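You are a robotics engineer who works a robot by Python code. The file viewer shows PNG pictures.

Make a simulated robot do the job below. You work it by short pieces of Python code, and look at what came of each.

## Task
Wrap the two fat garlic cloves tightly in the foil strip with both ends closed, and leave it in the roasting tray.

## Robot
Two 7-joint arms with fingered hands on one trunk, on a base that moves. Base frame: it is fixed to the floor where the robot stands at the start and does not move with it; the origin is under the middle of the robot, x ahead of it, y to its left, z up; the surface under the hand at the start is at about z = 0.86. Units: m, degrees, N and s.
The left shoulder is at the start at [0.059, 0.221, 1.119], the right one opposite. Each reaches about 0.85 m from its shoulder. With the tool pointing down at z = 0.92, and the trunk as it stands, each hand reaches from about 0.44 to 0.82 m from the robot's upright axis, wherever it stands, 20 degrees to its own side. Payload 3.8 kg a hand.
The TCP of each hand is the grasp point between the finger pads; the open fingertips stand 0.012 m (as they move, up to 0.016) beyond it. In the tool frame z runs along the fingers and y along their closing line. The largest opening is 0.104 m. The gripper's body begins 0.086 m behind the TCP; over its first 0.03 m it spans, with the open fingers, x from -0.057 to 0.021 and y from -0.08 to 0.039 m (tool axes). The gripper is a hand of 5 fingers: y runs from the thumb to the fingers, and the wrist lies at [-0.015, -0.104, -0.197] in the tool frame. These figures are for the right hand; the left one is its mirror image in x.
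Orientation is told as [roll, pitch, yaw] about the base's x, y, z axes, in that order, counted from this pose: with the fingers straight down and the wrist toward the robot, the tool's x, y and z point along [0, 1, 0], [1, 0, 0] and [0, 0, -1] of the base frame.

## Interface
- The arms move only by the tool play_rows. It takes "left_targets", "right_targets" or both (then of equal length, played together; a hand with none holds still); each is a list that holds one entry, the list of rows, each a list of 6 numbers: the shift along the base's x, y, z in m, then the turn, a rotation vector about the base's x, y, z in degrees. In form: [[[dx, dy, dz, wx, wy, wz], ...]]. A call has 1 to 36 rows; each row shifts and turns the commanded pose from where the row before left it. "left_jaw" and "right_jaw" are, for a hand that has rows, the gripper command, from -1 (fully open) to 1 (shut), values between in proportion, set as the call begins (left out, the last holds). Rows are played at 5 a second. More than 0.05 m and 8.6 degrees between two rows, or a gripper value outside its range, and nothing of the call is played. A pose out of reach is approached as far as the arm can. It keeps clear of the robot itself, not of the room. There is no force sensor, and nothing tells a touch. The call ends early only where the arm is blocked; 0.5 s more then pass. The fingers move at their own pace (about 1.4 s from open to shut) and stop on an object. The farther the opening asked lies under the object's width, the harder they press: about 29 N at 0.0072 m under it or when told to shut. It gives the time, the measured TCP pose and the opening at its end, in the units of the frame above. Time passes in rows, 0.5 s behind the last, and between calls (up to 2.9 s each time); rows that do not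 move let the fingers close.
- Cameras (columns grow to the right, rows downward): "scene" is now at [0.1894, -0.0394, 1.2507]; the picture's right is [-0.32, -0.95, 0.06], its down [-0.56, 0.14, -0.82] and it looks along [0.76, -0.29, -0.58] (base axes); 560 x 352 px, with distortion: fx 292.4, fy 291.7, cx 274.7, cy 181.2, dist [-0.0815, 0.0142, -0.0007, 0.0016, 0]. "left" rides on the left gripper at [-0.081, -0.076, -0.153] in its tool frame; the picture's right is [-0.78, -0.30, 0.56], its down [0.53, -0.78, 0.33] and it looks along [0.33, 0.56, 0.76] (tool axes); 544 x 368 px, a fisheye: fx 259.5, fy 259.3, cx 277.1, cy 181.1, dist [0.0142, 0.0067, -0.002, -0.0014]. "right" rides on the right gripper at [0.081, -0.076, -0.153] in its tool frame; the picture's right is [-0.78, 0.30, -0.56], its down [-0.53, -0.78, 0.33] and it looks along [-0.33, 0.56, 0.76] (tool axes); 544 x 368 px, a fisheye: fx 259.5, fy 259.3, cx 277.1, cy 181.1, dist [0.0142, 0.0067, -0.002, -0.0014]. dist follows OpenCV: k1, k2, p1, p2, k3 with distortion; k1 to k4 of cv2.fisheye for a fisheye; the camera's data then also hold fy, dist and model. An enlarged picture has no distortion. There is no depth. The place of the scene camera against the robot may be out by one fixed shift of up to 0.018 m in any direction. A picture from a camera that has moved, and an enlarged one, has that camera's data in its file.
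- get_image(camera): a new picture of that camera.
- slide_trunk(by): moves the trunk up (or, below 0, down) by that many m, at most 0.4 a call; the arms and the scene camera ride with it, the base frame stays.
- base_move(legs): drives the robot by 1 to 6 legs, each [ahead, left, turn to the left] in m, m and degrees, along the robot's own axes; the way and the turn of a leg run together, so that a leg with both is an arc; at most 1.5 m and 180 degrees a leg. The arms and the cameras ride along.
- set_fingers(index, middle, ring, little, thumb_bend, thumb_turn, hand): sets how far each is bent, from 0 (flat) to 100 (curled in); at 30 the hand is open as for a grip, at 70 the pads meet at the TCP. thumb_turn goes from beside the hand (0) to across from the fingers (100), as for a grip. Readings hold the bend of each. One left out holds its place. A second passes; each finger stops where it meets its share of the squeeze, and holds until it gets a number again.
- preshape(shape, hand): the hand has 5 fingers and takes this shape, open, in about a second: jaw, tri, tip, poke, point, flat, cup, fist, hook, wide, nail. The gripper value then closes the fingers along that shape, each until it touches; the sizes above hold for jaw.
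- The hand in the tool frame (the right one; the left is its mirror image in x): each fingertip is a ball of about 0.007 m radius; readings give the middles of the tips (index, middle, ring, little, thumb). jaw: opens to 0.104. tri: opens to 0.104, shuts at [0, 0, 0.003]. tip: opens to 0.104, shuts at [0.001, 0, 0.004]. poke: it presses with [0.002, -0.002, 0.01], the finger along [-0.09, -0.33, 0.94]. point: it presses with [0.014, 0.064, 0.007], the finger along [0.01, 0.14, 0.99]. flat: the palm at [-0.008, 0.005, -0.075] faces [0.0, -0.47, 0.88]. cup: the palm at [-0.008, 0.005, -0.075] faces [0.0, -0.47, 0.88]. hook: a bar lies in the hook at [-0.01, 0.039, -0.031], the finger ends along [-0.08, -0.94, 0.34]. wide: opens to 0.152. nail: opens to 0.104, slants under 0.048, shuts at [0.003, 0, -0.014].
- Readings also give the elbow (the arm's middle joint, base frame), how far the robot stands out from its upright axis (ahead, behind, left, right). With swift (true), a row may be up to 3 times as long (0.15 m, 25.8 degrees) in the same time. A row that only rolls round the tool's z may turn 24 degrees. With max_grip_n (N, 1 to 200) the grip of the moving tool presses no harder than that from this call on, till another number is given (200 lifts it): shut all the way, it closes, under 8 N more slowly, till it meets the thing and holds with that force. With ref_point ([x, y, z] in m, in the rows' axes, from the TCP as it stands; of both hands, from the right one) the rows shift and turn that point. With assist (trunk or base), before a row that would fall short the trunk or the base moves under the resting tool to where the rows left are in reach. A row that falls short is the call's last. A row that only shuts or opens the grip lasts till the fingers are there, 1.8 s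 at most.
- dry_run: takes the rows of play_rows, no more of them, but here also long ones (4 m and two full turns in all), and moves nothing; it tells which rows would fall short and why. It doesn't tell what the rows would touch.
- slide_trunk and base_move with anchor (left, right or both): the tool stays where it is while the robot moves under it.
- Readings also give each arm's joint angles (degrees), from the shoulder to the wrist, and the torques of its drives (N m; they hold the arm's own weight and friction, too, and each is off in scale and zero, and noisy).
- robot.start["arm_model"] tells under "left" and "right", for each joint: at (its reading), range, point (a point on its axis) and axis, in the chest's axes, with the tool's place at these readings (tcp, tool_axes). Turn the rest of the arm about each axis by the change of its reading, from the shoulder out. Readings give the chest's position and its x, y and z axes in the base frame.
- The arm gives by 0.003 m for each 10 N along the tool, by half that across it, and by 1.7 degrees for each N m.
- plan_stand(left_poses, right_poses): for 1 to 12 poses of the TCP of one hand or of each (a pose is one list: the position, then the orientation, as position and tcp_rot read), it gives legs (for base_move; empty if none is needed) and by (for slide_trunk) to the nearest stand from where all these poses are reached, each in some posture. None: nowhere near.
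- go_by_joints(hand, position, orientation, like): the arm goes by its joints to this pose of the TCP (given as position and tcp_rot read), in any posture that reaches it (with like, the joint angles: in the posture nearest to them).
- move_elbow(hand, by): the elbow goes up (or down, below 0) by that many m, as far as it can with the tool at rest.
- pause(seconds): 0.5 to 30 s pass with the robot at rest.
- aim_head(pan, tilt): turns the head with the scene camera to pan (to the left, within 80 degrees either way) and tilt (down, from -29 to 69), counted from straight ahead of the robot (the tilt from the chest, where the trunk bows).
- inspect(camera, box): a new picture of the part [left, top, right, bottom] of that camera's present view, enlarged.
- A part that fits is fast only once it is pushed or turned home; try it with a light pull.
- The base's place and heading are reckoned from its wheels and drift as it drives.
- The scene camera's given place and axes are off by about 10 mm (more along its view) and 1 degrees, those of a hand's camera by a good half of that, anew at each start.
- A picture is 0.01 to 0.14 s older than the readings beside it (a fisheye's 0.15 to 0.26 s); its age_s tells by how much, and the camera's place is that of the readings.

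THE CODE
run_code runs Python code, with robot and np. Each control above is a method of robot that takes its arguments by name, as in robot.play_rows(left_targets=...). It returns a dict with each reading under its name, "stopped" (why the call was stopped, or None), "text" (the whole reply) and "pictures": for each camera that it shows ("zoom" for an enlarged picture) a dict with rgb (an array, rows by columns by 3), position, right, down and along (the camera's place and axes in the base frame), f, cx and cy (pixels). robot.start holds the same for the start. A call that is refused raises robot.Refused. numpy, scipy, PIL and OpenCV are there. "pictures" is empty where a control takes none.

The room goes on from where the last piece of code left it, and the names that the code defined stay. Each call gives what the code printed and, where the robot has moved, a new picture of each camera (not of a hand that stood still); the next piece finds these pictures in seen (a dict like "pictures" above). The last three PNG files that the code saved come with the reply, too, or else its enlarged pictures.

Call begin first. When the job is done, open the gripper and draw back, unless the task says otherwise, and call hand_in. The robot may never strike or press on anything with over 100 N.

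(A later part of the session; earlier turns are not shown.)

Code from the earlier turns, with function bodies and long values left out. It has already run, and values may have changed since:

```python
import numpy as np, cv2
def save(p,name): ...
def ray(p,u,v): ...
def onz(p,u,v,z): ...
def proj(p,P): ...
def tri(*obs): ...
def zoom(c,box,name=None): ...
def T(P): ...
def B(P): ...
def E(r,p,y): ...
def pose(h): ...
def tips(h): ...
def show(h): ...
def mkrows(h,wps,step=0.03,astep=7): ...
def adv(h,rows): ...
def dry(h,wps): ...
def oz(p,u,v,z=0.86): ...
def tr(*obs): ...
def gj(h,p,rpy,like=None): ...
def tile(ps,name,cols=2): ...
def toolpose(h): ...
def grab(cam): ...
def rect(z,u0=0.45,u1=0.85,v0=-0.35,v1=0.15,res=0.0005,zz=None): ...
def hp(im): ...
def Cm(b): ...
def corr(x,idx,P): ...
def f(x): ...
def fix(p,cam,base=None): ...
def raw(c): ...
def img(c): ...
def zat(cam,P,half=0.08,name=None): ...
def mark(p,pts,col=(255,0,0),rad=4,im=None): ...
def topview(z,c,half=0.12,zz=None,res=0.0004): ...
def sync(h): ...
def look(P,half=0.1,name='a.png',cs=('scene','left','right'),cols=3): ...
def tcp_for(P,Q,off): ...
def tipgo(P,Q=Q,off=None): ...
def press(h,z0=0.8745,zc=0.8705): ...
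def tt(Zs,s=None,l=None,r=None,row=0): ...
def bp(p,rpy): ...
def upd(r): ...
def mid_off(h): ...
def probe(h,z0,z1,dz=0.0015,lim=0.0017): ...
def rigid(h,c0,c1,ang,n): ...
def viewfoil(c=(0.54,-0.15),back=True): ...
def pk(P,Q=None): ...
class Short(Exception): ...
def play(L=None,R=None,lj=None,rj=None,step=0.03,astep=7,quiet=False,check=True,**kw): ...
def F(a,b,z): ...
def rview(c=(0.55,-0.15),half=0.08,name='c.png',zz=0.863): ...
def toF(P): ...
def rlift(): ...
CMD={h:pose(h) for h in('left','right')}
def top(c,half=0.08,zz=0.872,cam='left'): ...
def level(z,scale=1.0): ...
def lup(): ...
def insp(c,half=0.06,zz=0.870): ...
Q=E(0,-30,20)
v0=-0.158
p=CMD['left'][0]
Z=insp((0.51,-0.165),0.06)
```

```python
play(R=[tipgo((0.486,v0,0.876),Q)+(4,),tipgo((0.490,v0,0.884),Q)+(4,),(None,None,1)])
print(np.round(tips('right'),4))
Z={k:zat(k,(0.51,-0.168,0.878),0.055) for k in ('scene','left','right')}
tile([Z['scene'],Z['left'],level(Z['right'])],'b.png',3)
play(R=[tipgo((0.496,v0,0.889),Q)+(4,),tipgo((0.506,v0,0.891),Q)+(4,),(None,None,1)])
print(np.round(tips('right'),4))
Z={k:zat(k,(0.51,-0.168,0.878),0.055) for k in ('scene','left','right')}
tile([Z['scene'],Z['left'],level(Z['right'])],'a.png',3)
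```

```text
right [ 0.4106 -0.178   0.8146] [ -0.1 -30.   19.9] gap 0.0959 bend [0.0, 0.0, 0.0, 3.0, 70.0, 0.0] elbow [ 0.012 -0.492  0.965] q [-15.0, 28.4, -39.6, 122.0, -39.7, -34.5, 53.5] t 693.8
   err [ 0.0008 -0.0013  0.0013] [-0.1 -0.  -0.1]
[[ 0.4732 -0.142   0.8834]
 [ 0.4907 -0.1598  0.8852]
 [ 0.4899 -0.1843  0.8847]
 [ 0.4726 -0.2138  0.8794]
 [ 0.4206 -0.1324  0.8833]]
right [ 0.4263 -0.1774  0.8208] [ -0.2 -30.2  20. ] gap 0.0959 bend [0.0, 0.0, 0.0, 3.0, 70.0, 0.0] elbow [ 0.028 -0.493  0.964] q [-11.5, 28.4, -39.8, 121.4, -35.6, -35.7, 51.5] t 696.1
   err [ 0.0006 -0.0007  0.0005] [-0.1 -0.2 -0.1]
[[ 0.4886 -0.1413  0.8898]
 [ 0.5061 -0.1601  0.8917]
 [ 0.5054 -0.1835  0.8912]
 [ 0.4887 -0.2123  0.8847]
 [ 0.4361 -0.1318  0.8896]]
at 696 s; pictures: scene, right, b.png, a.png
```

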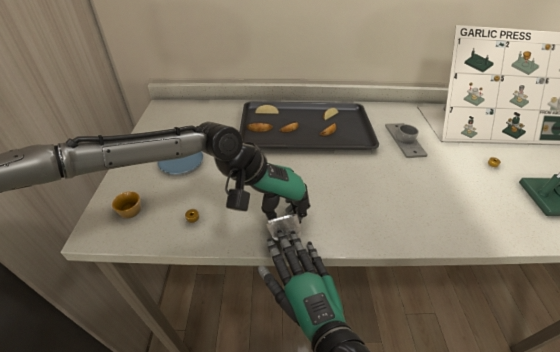

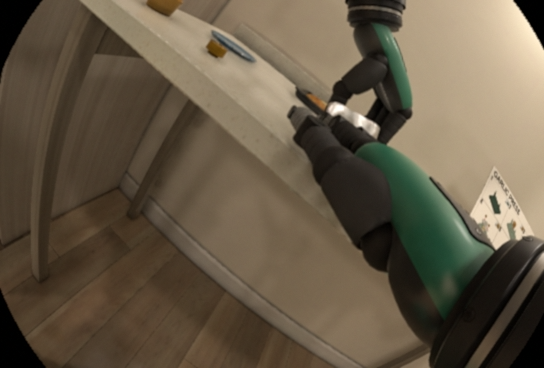

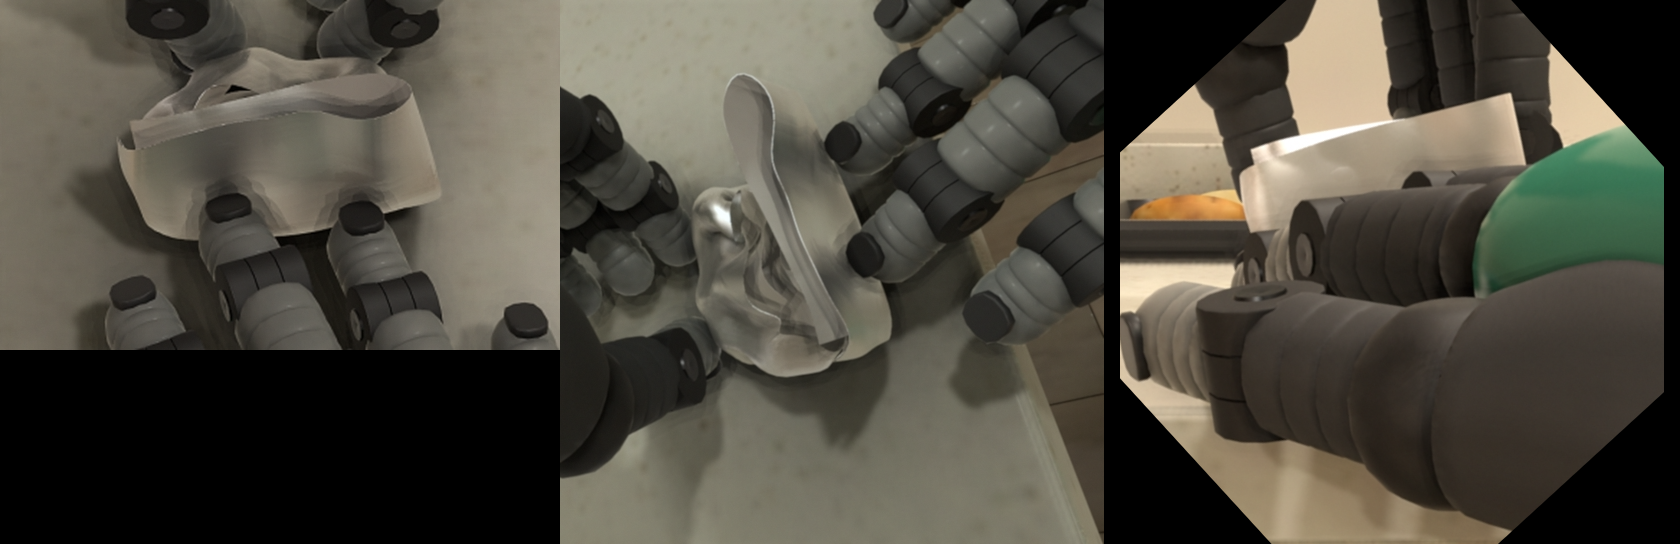

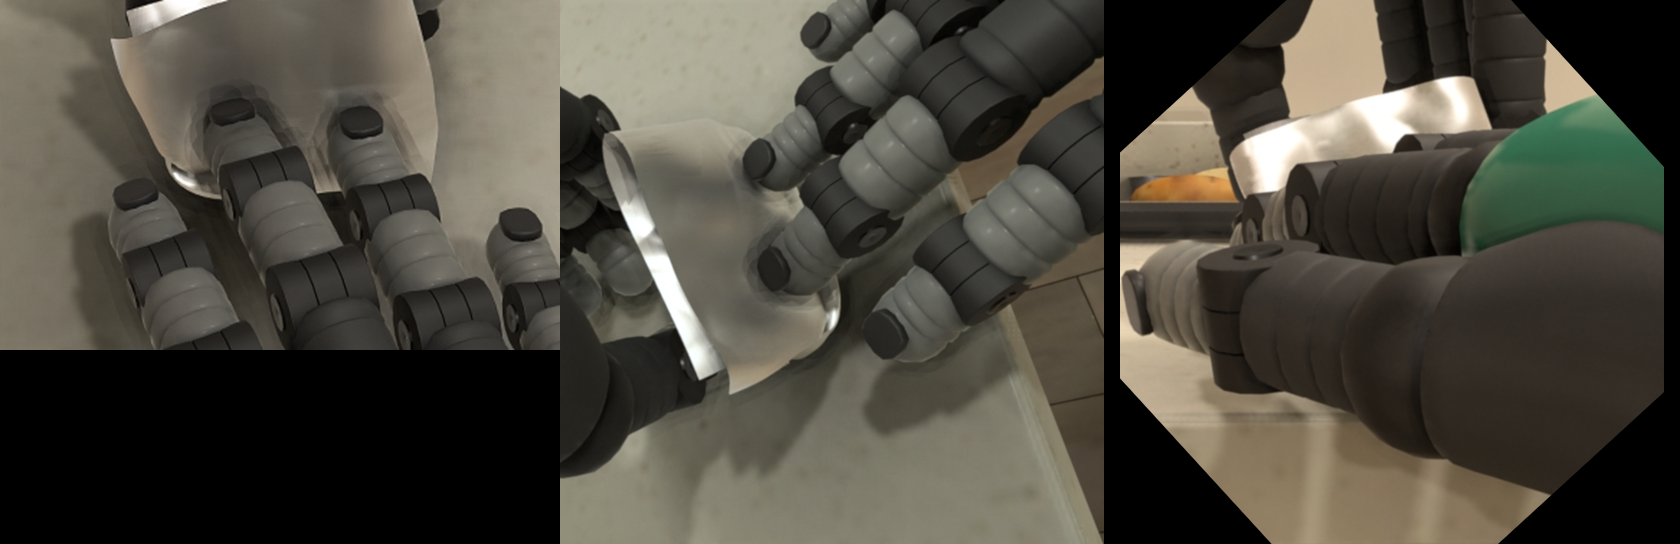

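```python
play(R=[tipgo((0.509,v0,0.8885),Q)+(3,),(None,None,1)])
p=CMD['left'][0]
play(L=[(p+[0.012,0,0.002],None,4),(p+[0.035,0,0.01],None,4),(None,None,1)])
print(np.round(tips('right'),4))
Z={k:zat(k,(0.52,-0.168,0.882),0.06) for k in ('scene','left','right')}
tile([Z['scene'],level(Z['left']),level(Z['right'])],'a.png',3)
```

```text
right [ 0.4288 -0.1782  0.8188] [ -0.2 -30.2  20. ] gap 0.0959 bend [0.0, 0.0, 0.0, 2.0, 70.0, 0.0] elbow [ 0.026 -0.491  0.96 ] q [-11.3, 28.2, -39.8, 120.7, -35.7, -35.3, 51.6] t 697.4
   err [ 0.0001 -0.0015  0.001 ] [-0.1 -0.2 -0.1]
left [ 0.5864 -0.1669  0.8859] [ -0.1  -0.1 -78. ] gap 0.0138 bend [65.0, 65.0, 65.0, 65.0, 65.0, 100.0] elbow [0.343 0.157 1.156] q [80.0, 22.2, -93.1, 69.4, 105.2, -47.3, -41.6] t 699.5
   err [ 0.0004 -0.0009  0.0014] [-0.1  0.1 -0. ]
[[ 0.4913 -0.1423  0.8876]
 [ 0.5086 -0.1596  0.889 ]
 [ 0.5081 -0.1845  0.8889]
 [ 0.4918 -0.2131  0.8838]
 [ 0.4387 -0.1328  0.8875]]
at 700 s; pictures: scene, left, a.png
```

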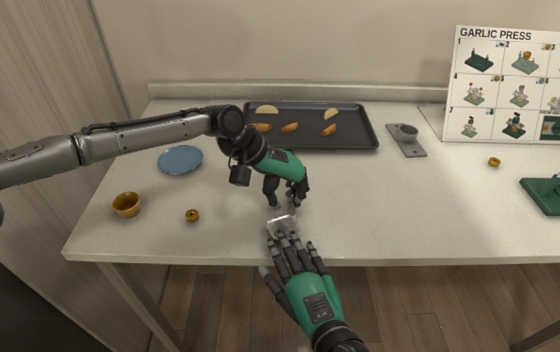

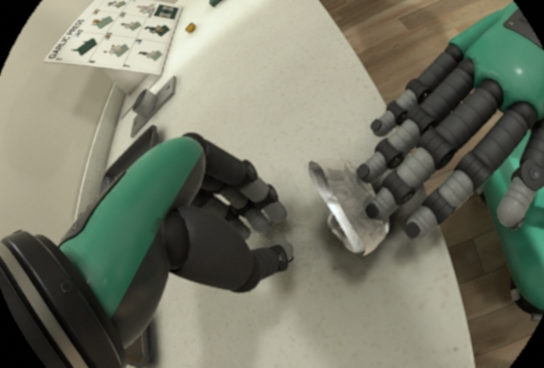

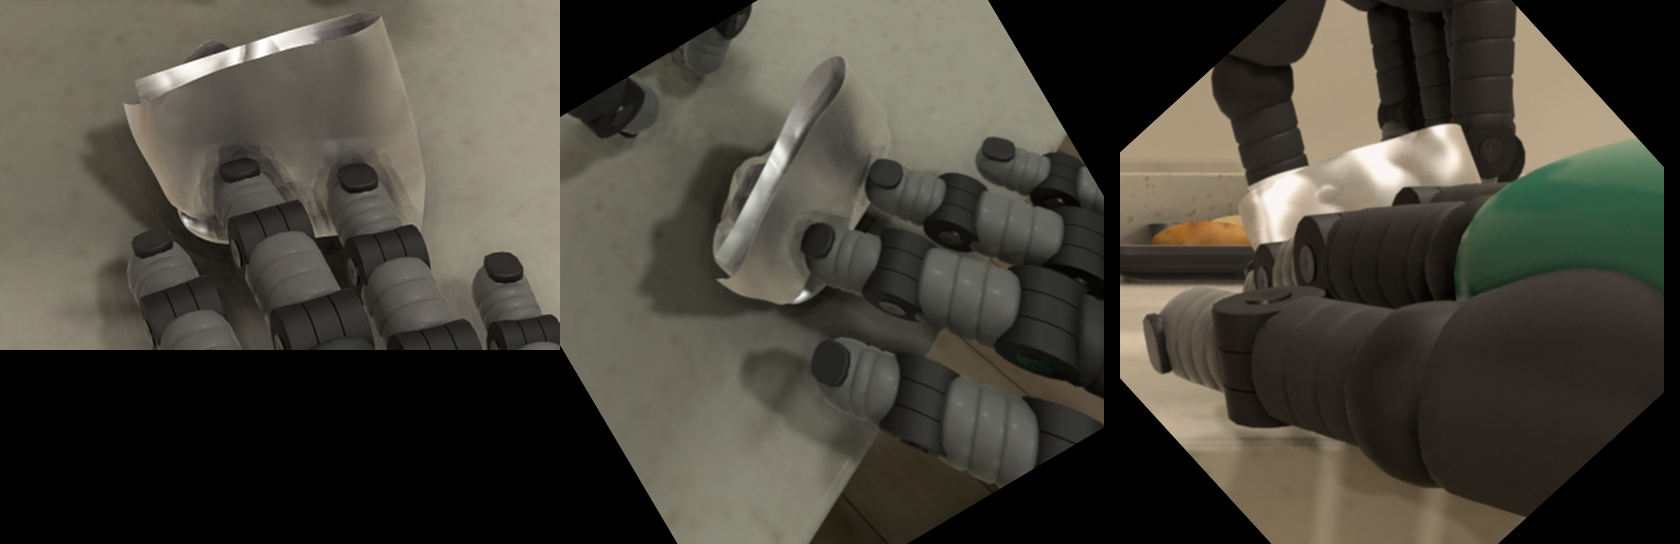

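```python
play(L=[((0.575,-0.167,0.93),None,5),((0.532,-0.166,0.93),(0,0,-76),5),((0.532,-0.166,0.912),None,4),(None,None,1)])
Z={k:zat(k,(0.525,-0.168,0.89),0.06) for k in ('scene','left','right')}
tile([Z['scene'],Z['left'],level(Z['right'])],'b.png',3)
play(L=[((0.534,-0.166,0.896),None,6),(None,None,1)])
print(np.round(tips('left'),4))
Z={k:zat(k,(0.525,-0.168,0.882),0.06) for k in ('scene','left','right')}
tile([Z['scene'],Z['left'],level(Z['right'])],'a.png',3)
```

```text
left [ 0.5313 -0.1678  0.9118] [  0.2  -0.2 -76.3] gap 0.0138 bend [65.0, 65.0, 65.0, 65.0, 65.0, 100.0] elbow [0.335 0.197 1.186] q [85.7, 30.9, -98.4, 89.4, 97.9, -42.4, -24.7] t 702.6
   err [-0.0007 -0.0018 -0.0002] [-0.1 -0.2 -0.3]
left [ 0.5334 -0.1683  0.8958] [  0.2  -0.2 -76.3] gap 0.0138 bend [65.0, 65.0, 65.0, 65.0, 65.0, 100.0] elbow [0.333 0.195 1.174] q [83.8, 29.9, -98.5, 87.4, 97.6, -41.5, -26.2] t 704.3
   err [-0.0006 -0.0023 -0.0002] [-0.1 -0.2 -0.3]
[[ 0.5307 -0.1831  0.8912]
 [ 0.547  -0.1793  0.8919]
 [ 0.5636 -0.1753  0.8956]
 [ 0.5791 -0.1735  0.9083]
 [ 0.5302 -0.1538  0.8932]]
at 704 s; pictures: scene, left, b.png, a.png
```

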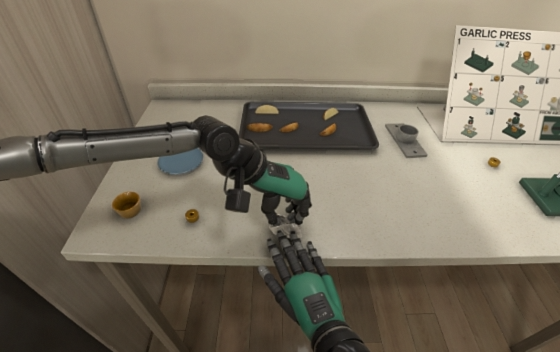

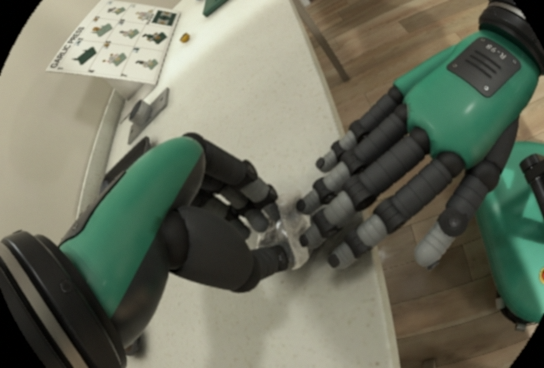

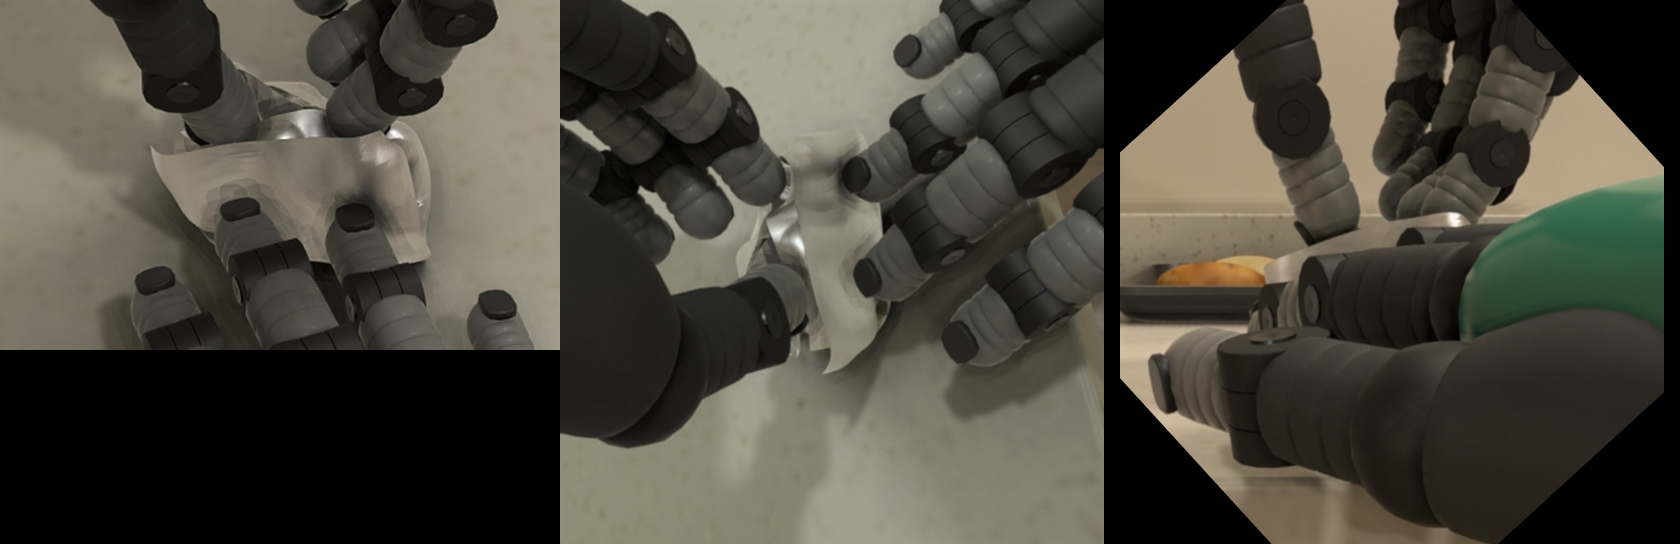

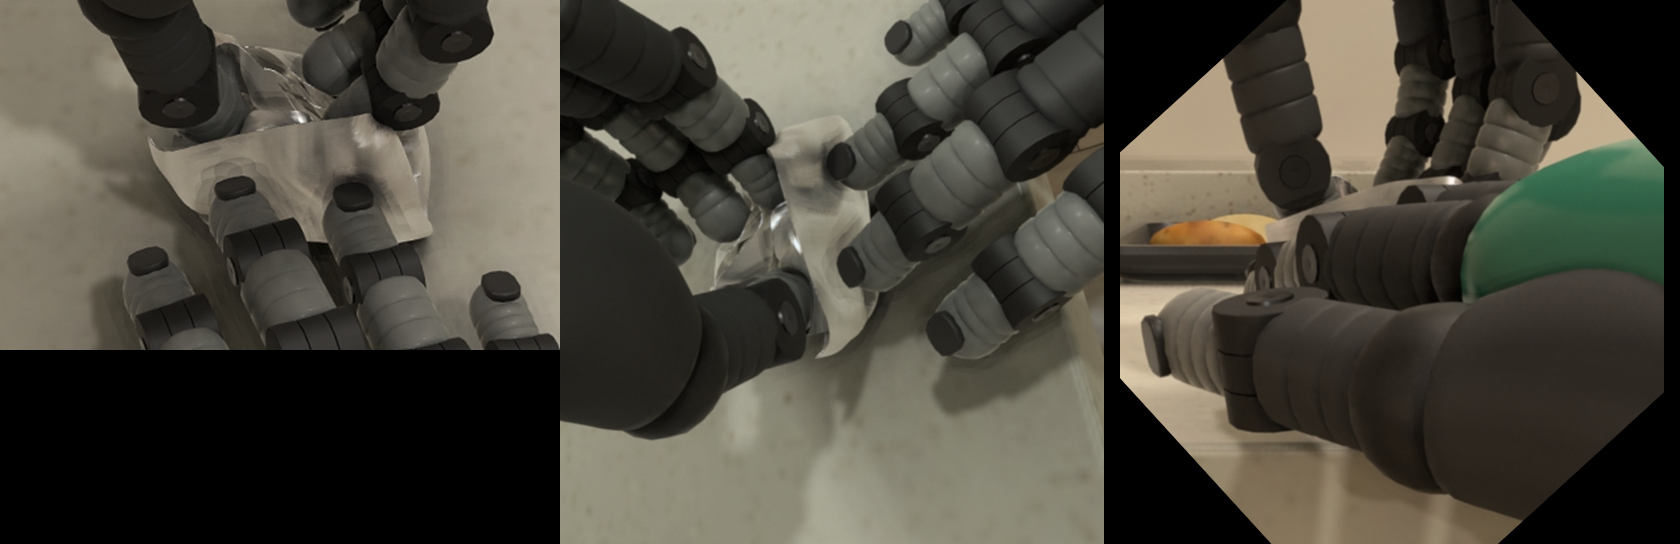

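```python
play(L=[((0.540,-0.166,0.895),None,3),((0.552,-0.166,0.905),None,4),((0.58,-0.166,0.92),None,4),((0.625,-0.160,0.915),(0,0,-65)),(None,None,2)],quiet=True)
Z=insp((0.52,-0.165),0.06)
```

```text
at 707 s; pictures: scene, left, a.png
```

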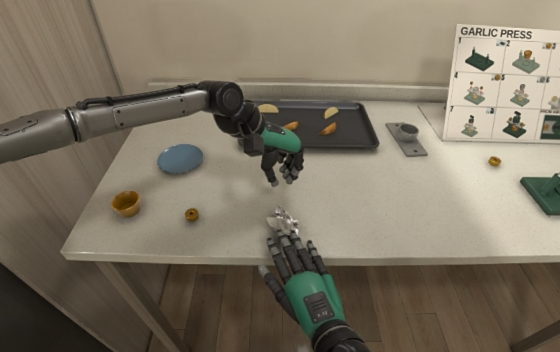

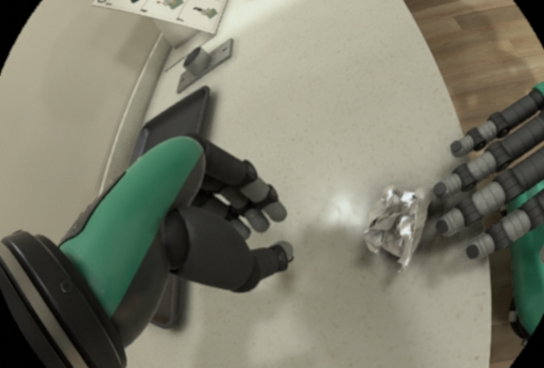

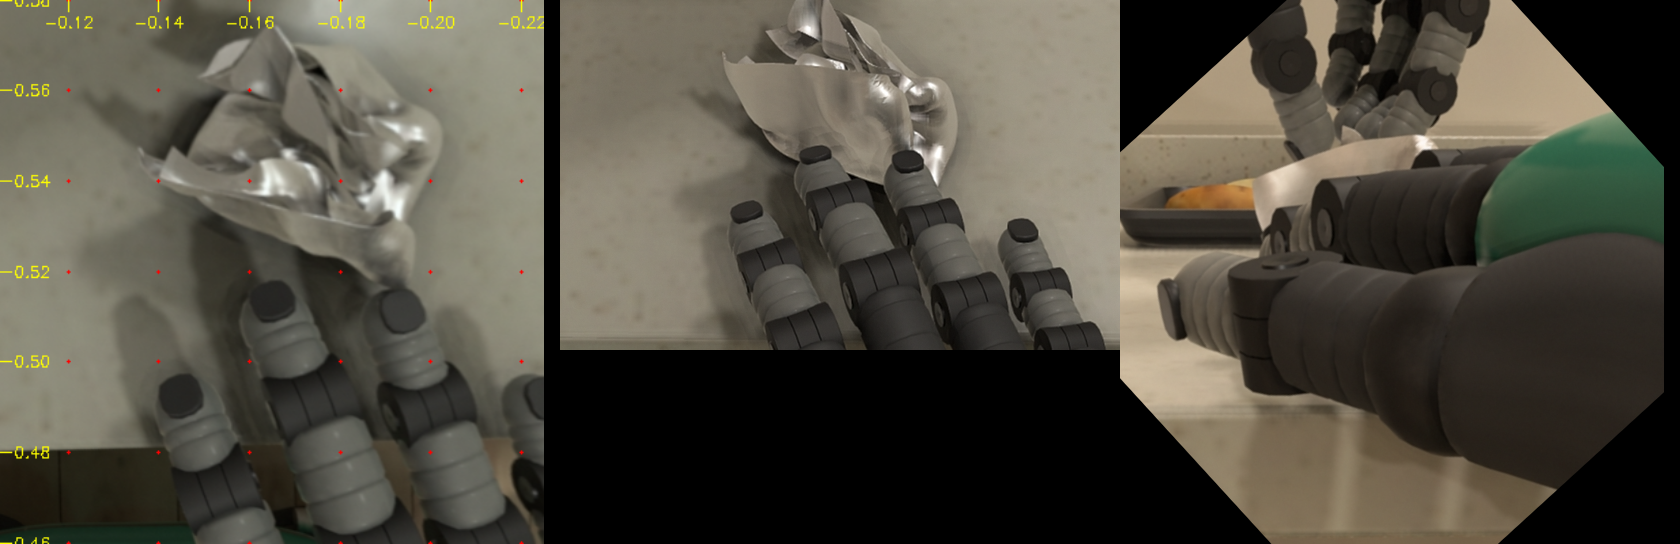

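```python
play(R=[tipgo((0.495,-0.165,0.895),Q)+(3,),tipgo((0.49,-0.24,0.90),Q),tipgo((0.53,-0.31,0.905),Q),(None,None,2)],
     L=[((0.66,-0.160,0.93),(0,0,-55)),(None,None,2)],quiet=True)
Z=insp((0.545,-0.17),0.05)
```

```text
at 710 s; pictures: scene, right, left, a.png
```

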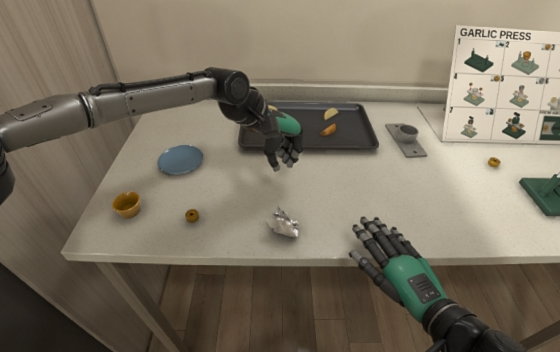

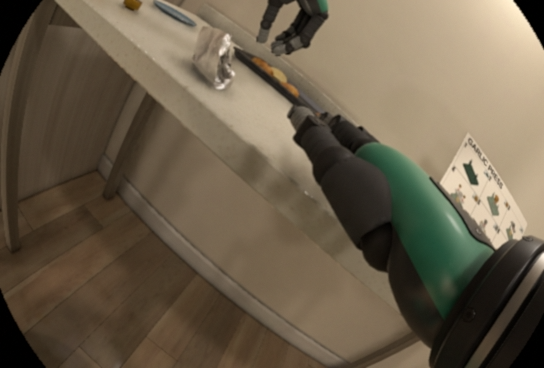

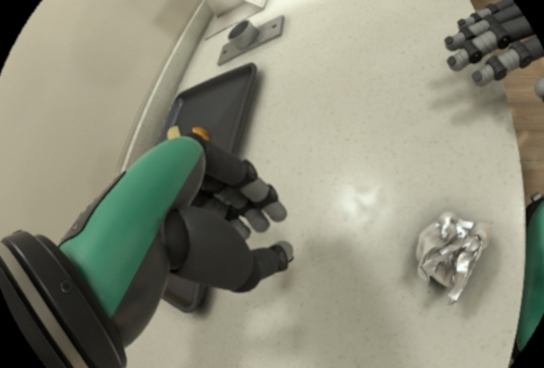

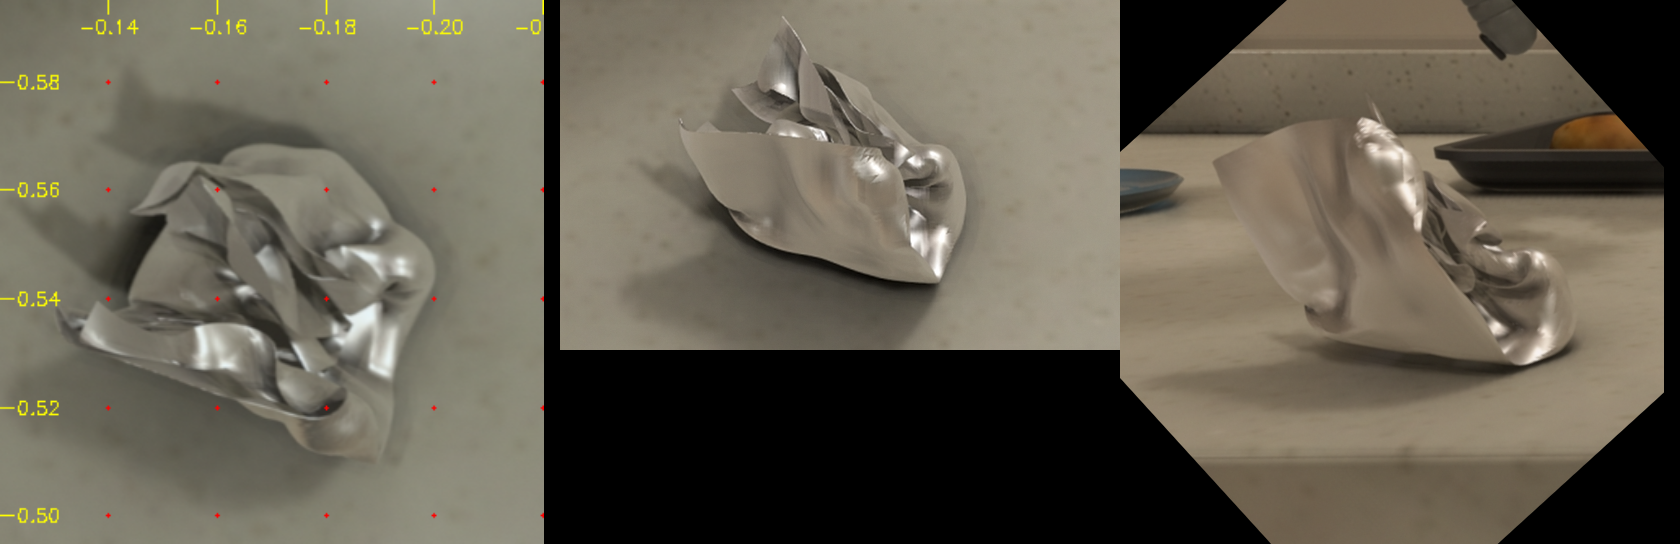

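```python
tile([Z['left'],Z['scene'],Z['right']],'a.png',3)
print({k:(T(Z[k]['position']).round(3),Z[k]['rgb'].shape) for k in Z})
```

```text
{'scene': (array([ 0.198, -0.152,  1.33 ]), (350, 560, 3)), 'right': (array([ 0.292, -0.299,  0.93 ]), (544, 544, 3)), 'left': (array([ 0.551, -0.151,  1.079]), (544, 544, 3))}
at 710 s; pictures: a.png
```

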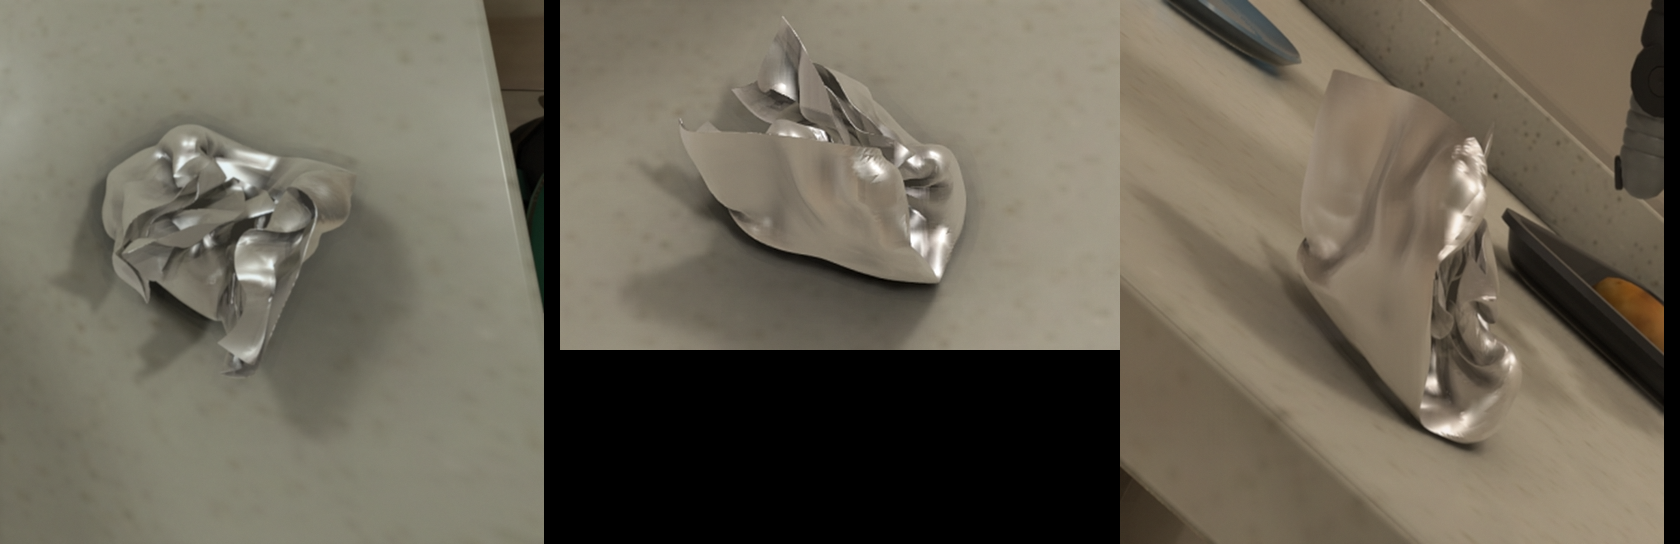

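```python
L_,S_,R_=Z['left'],Z['scene'],Z['right']
print('far tip',tr((S_,223,17),(R_,373,125),(L_,120,255)))
print('far tab left corner',tr((S_,173,90),(L_,148,301)))
print('near tab left corner',tr((S_,121,122),(R_,213,70),(L_,224,375)))
print('near tab right top',tr((S_,320,148),(R_,352,138),(L_,310,200)))
print('near fold right',tr((S_,377,282),(R_,302,420),(L_,354,175)))
print('near fold left',tr((S_,175,215),(R_,181,248)))
print('right bump',tr((S_,368,160),(R_,368,350),(L_,185,148)))
```

```text
far tip (array([ 0.5607, -0.1546,  0.9133]), [0.0002, 0.0004, 0.0004])
far tab left corner (array([ 0.5553, -0.1442,  0.8936]), [0.0009, 0.0009])
near tab left corner (array([ 0.5395, -0.132 ,  0.9012]), [0.0, 0.0014, 0.0013])
near tab right top (array([ 0.5246, -0.1743,  0.9115]), [0.0019, 0.0027, 0.001])
near fold right (array([ 0.515 , -0.1921,  0.8683]), [0.0051, 0.0053, 0.0059])
near fold left (array([ 0.5373, -0.1441,  0.8694]), [0.0003, 0.0003])
right bump (array([ 0.5466, -0.1887,  0.8792]), [0.0008, 0.0022, 0.0016])
at 710 s; pictures: none, as the robot has not moved
```

```python
Q2=E(0,-20,2)
play(R=[tipgo((0.49,-0.24,0.90),Q),tipgo((0.49,-0.16,0.89),Q2),tipgo((0.505,-0.150,0.874),Q2)+(4,),tipgo((0.522,-0.153,0.872),Q2)+(5,),(None,None,1)])
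print(np.round(tips('right'),4))
play(L=[((0.61,-0.175,0.925),(0,0,-72)),((0.580,-0.175,0.903),(0,0,-76),5),(None,None,2)],lj=0.95,max_grip_n=10)
print(np.round(tips('left'),4))
Z={k:zat(k,(0.55,-0.165,0.885),0.055) for k in ('scene','left','right')}
tile([Z['scene'],Z['left'],level(Z['right'])],'a.png',3)
```

```text
right [ 0.4309 -0.1461  0.8185] [ -0. -20.   2.] gap 0.0959 bend [0.0, 1.0, 0.0, 2.0, 70.0, 0.0] elbow [ 0.042 -0.411  0.937] q [-6.7, 11.3, -45.5, 116.1, -42.4, -61.2, 52.5] t 713.3
   err [0.002  0.0002 0.0019] [-0.  0.  0.]
[[ 0.5124 -0.1308  0.8739]
 [ 0.5235 -0.1526  0.8734]
 [ 0.5155 -0.1761  0.8749]
 [ 0.4912 -0.1994  0.8748]
 [ 0.466  -0.1055  0.8819]]
left [ 0.5792 -0.1776  0.9032] [ -0.2  -0.1 -76.1] gap 0.0044 bend [69.0, 69.0, 69.0, 68.0, 68.0, 100.0] elbow [0.344 0.161 1.171] q [83.3, 23.0, -95.4, 73.5, 104.2, -45.6, -35.0] t 715.4
   err [-0.0008 -0.0026  0.0002] [-0.1  0.2 -0.1]
[[ 0.5755 -0.1865  0.8995]
 [ 0.591  -0.1822  0.8983]
 [ 0.6096 -0.1798  0.9026]
 [ 0.6235 -0.1781  0.9152]
 [ 0.5775 -0.1687  0.8999]]
at 715 s; pictures: scene, right, left, a.png
```

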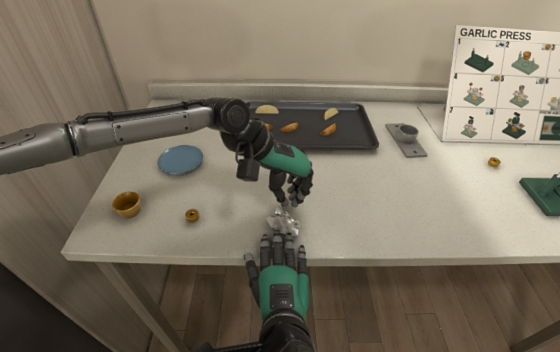

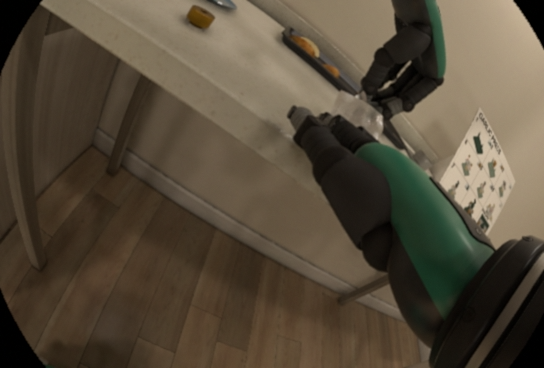

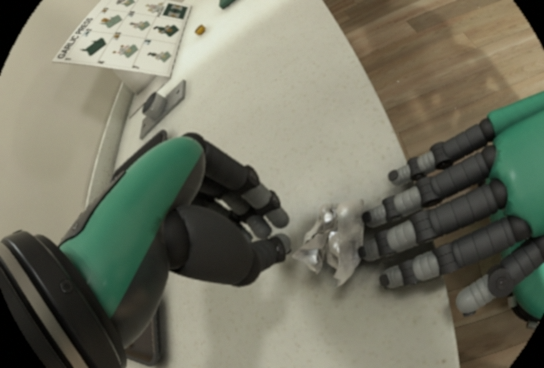

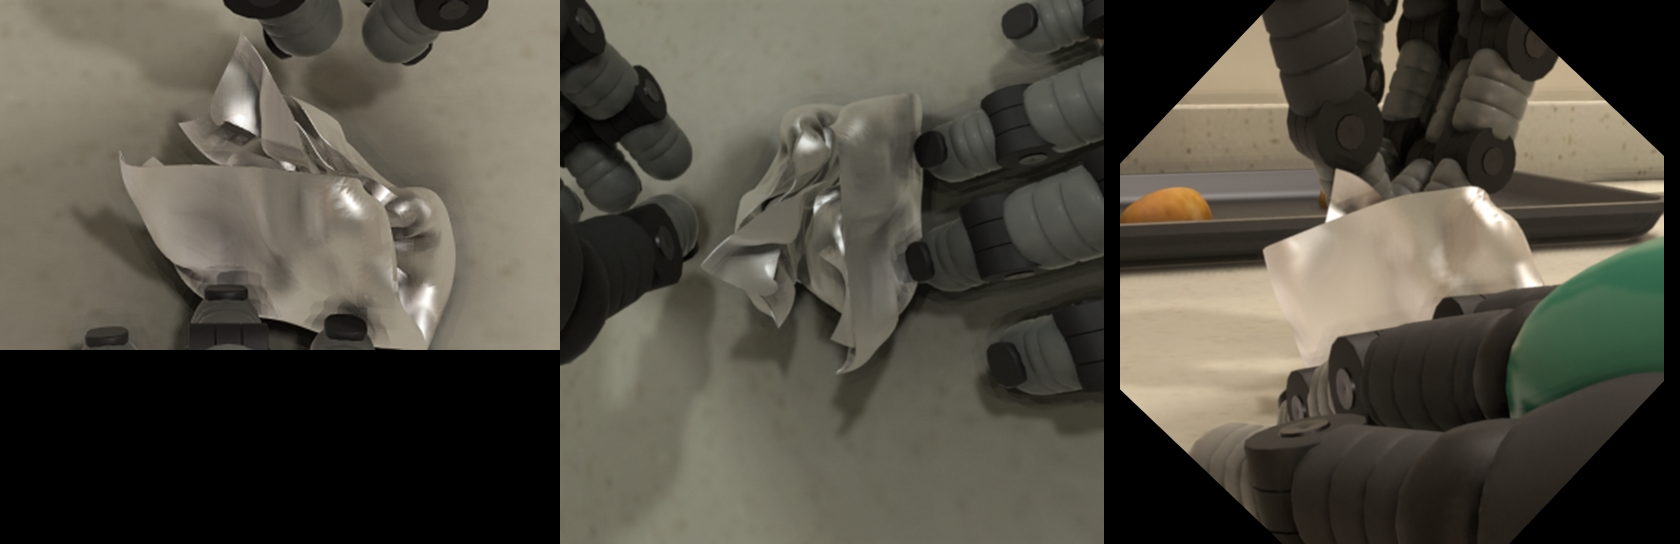

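```python
play(L=[((0.578,-0.165,0.904),None,3),((0.563,-0.160,0.902),None,6),(None,None,1)],quiet=True)
Z={k:zat(k,(0.55,-0.165,0.885),0.055) for k in ('scene','left','right')}
tile([Z['scene'],Z['left'],level(Z['right'])],'b.png',3)
play(L=[((0.555,-0.159,0.897),None,4),((0.552,-0.159,0.891),None,4),(None,None,1)])
print(np.round(tips('left'),4))
Z={k:zat(k,(0.55,-0.165,0.885),0.055) for k in ('scene','left','right')}
tile([Z['scene'],Z['left'],level(Z['right'])],'a.png',3)
```

```text
left [ 0.5512 -0.1601  0.8922] [ -0.2  -0.1 -76.1] gap 0.0045 bend [70.0, 69.0, 69.0, 68.0, 68.0, 100.0] elbow [0.336 0.189 1.171] q [82.4, 28.9, -96.8, 82.6, 100.4, -43.0, -31.0] t 719.5
   err [-0.0008 -0.0011  0.0012] [-0.1  0.2 -0.1]
[[ 0.5475 -0.169   0.8885]
 [ 0.563  -0.1647  0.8873]
 [ 0.5816 -0.1623  0.8916]
 [ 0.5954 -0.1606  0.9042]
 [ 0.5495 -0.1512  0.8889]]
at 720 s; pictures: scene, left, b.png, a.png
```

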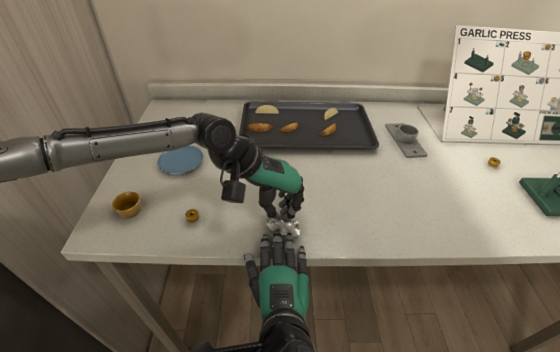

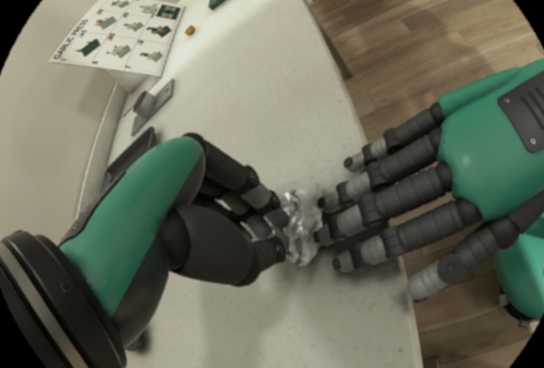

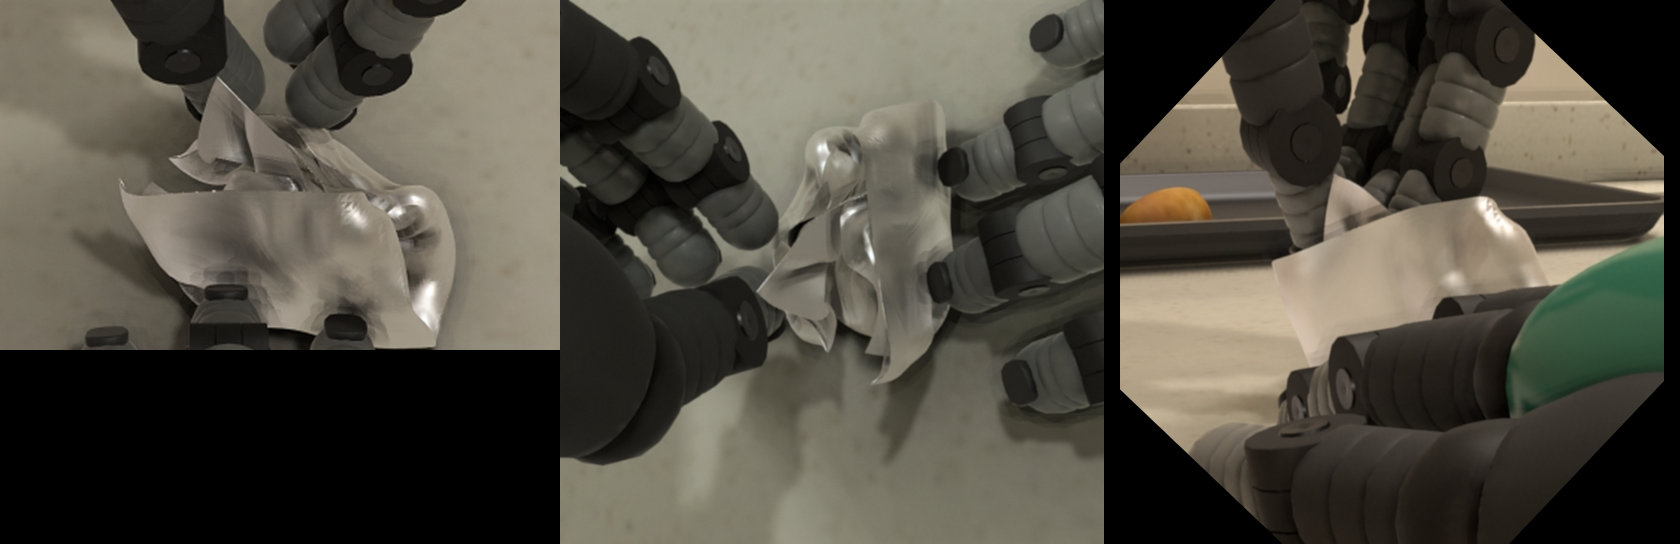

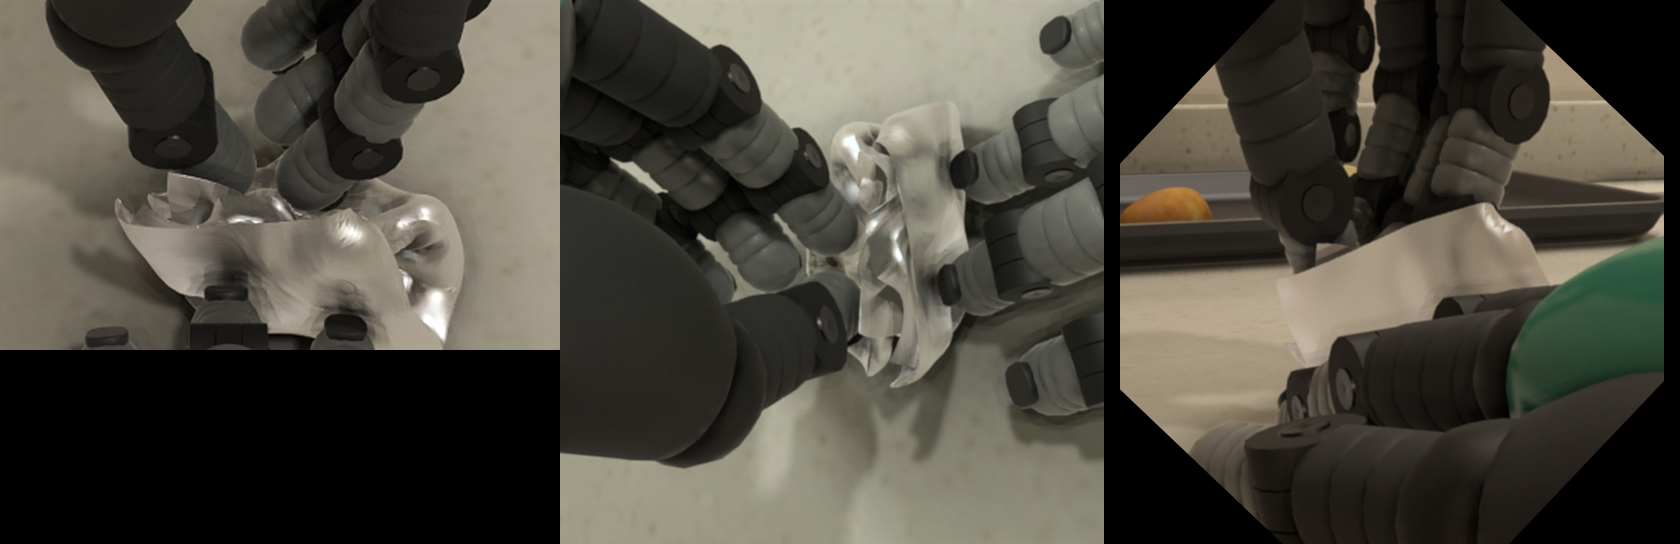

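```python
play(L=[((0.547,-0.157,0.889),None,4),((0.547,-0.157,0.887),None,2),(None,None,1)])
print(np.round(tips('left'),4))
play(L=[((0.549,-0.157,0.900),None,4),((0.552,-0.157,0.925),None,4),((0.60,-0.158,0.935),(0,0,-68)),((0.655,-0.158,0.93),(0,0,-55)),(None,None,2)],quiet=True)
Z=insp((0.545,-0.165),0.05)
```

```text
left [ 0.5458 -0.1591  0.8872] [ -0.2  -0.2 -76.1] gap 0.0031 bend [68.0, 69.0, 69.0, 68.0, 68.0, 100.0] elbow [0.333 0.191 1.172] q [82.1, 29.6, -97.1, 83.9, 99.4, -42.3, -30.2] t 721.3
   err [-0.0012 -0.0021  0.0002] [-0.2  0.1 -0.1]
[[ 0.5421 -0.168   0.8835]
 [ 0.5576 -0.1637  0.8823]
 [ 0.5762 -0.1613  0.8866]
 [ 0.59   -0.1595  0.8992]
 [ 0.5441 -0.1502  0.8839]]
at 725 s; pictures: scene, left, a.png
```

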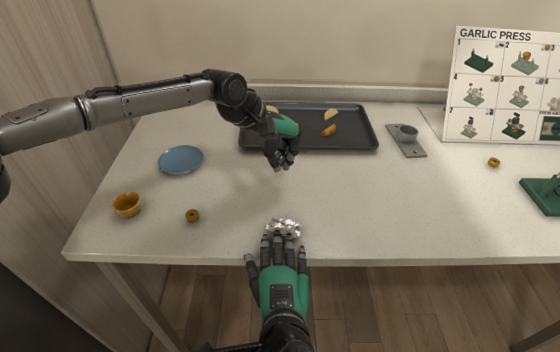

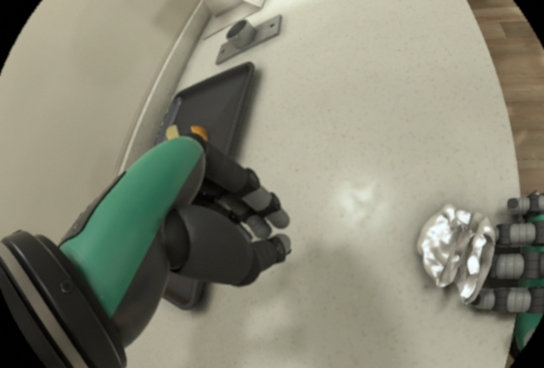

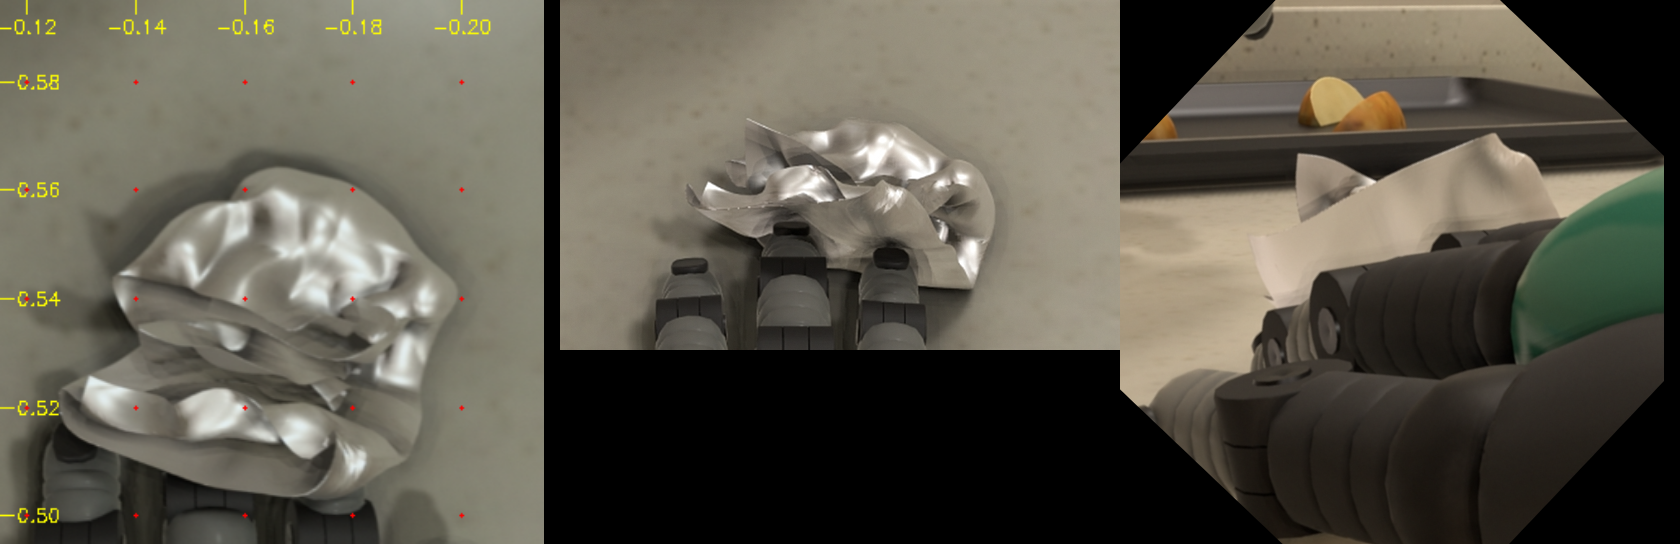

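```python
play(L=[((0.60,-0.158,0.925),(0,0,-72)),((0.553,-0.155,0.903),(0,0,-82),6),((0.539,-0.153,0.900),None,5),(None,None,1)],quiet=True)
Z={k:zat(k,(0.54,-0.16,0.885),0.055) for k in ('scene','left','right')}
tile([Z['scene'],Z['left'],level(Z['right'])],'b.png',3)
play(L=[((0.535,-0.153,0.895),None,3),((0.535,-0.153,0.889),None,4),(None,None,1)])
print(np.round(tips('left'),4)); print(np.round(tips('right'),4))
Z={k:zat(k,(0.54,-0.16,0.885),0.055) for k in ('scene','left','right')}
tile([Z['scene'],Z['left'],level(Z['right'])],'a.png',3)
```

```text
left [ 0.535  -0.155   0.8889] [ -0.1  -0.3 -82. ] gap 0.0037 bend [69.0, 69.0, 70.0, 69.0, 68.0, 100.0] elbow [0.331 0.195 1.166] q [81.6, 30.7, -96.2, 84.9, 102.9, -44.8, -38.0] t 729.7
   err [ 0.     -0.002  -0.0001] [-0.3  0.1 -0. ]
[[ 0.5289 -0.164   0.8857]
 [ 0.5463 -0.1608  0.884 ]
 [ 0.5643 -0.1597  0.8891]
 [ 0.5792 -0.159   0.9011]
 [ 0.5342 -0.1459  0.8856]]
[[ 0.512  -0.1308  0.8737]
 [ 0.5226 -0.1544  0.8722]
 [ 0.5151 -0.1762  0.8747]
 [ 0.4889 -0.1982  0.8715]
 [ 0.4656 -0.1055  0.8817]]
at 730 s; pictures: scene, left, b.png, a.png
```

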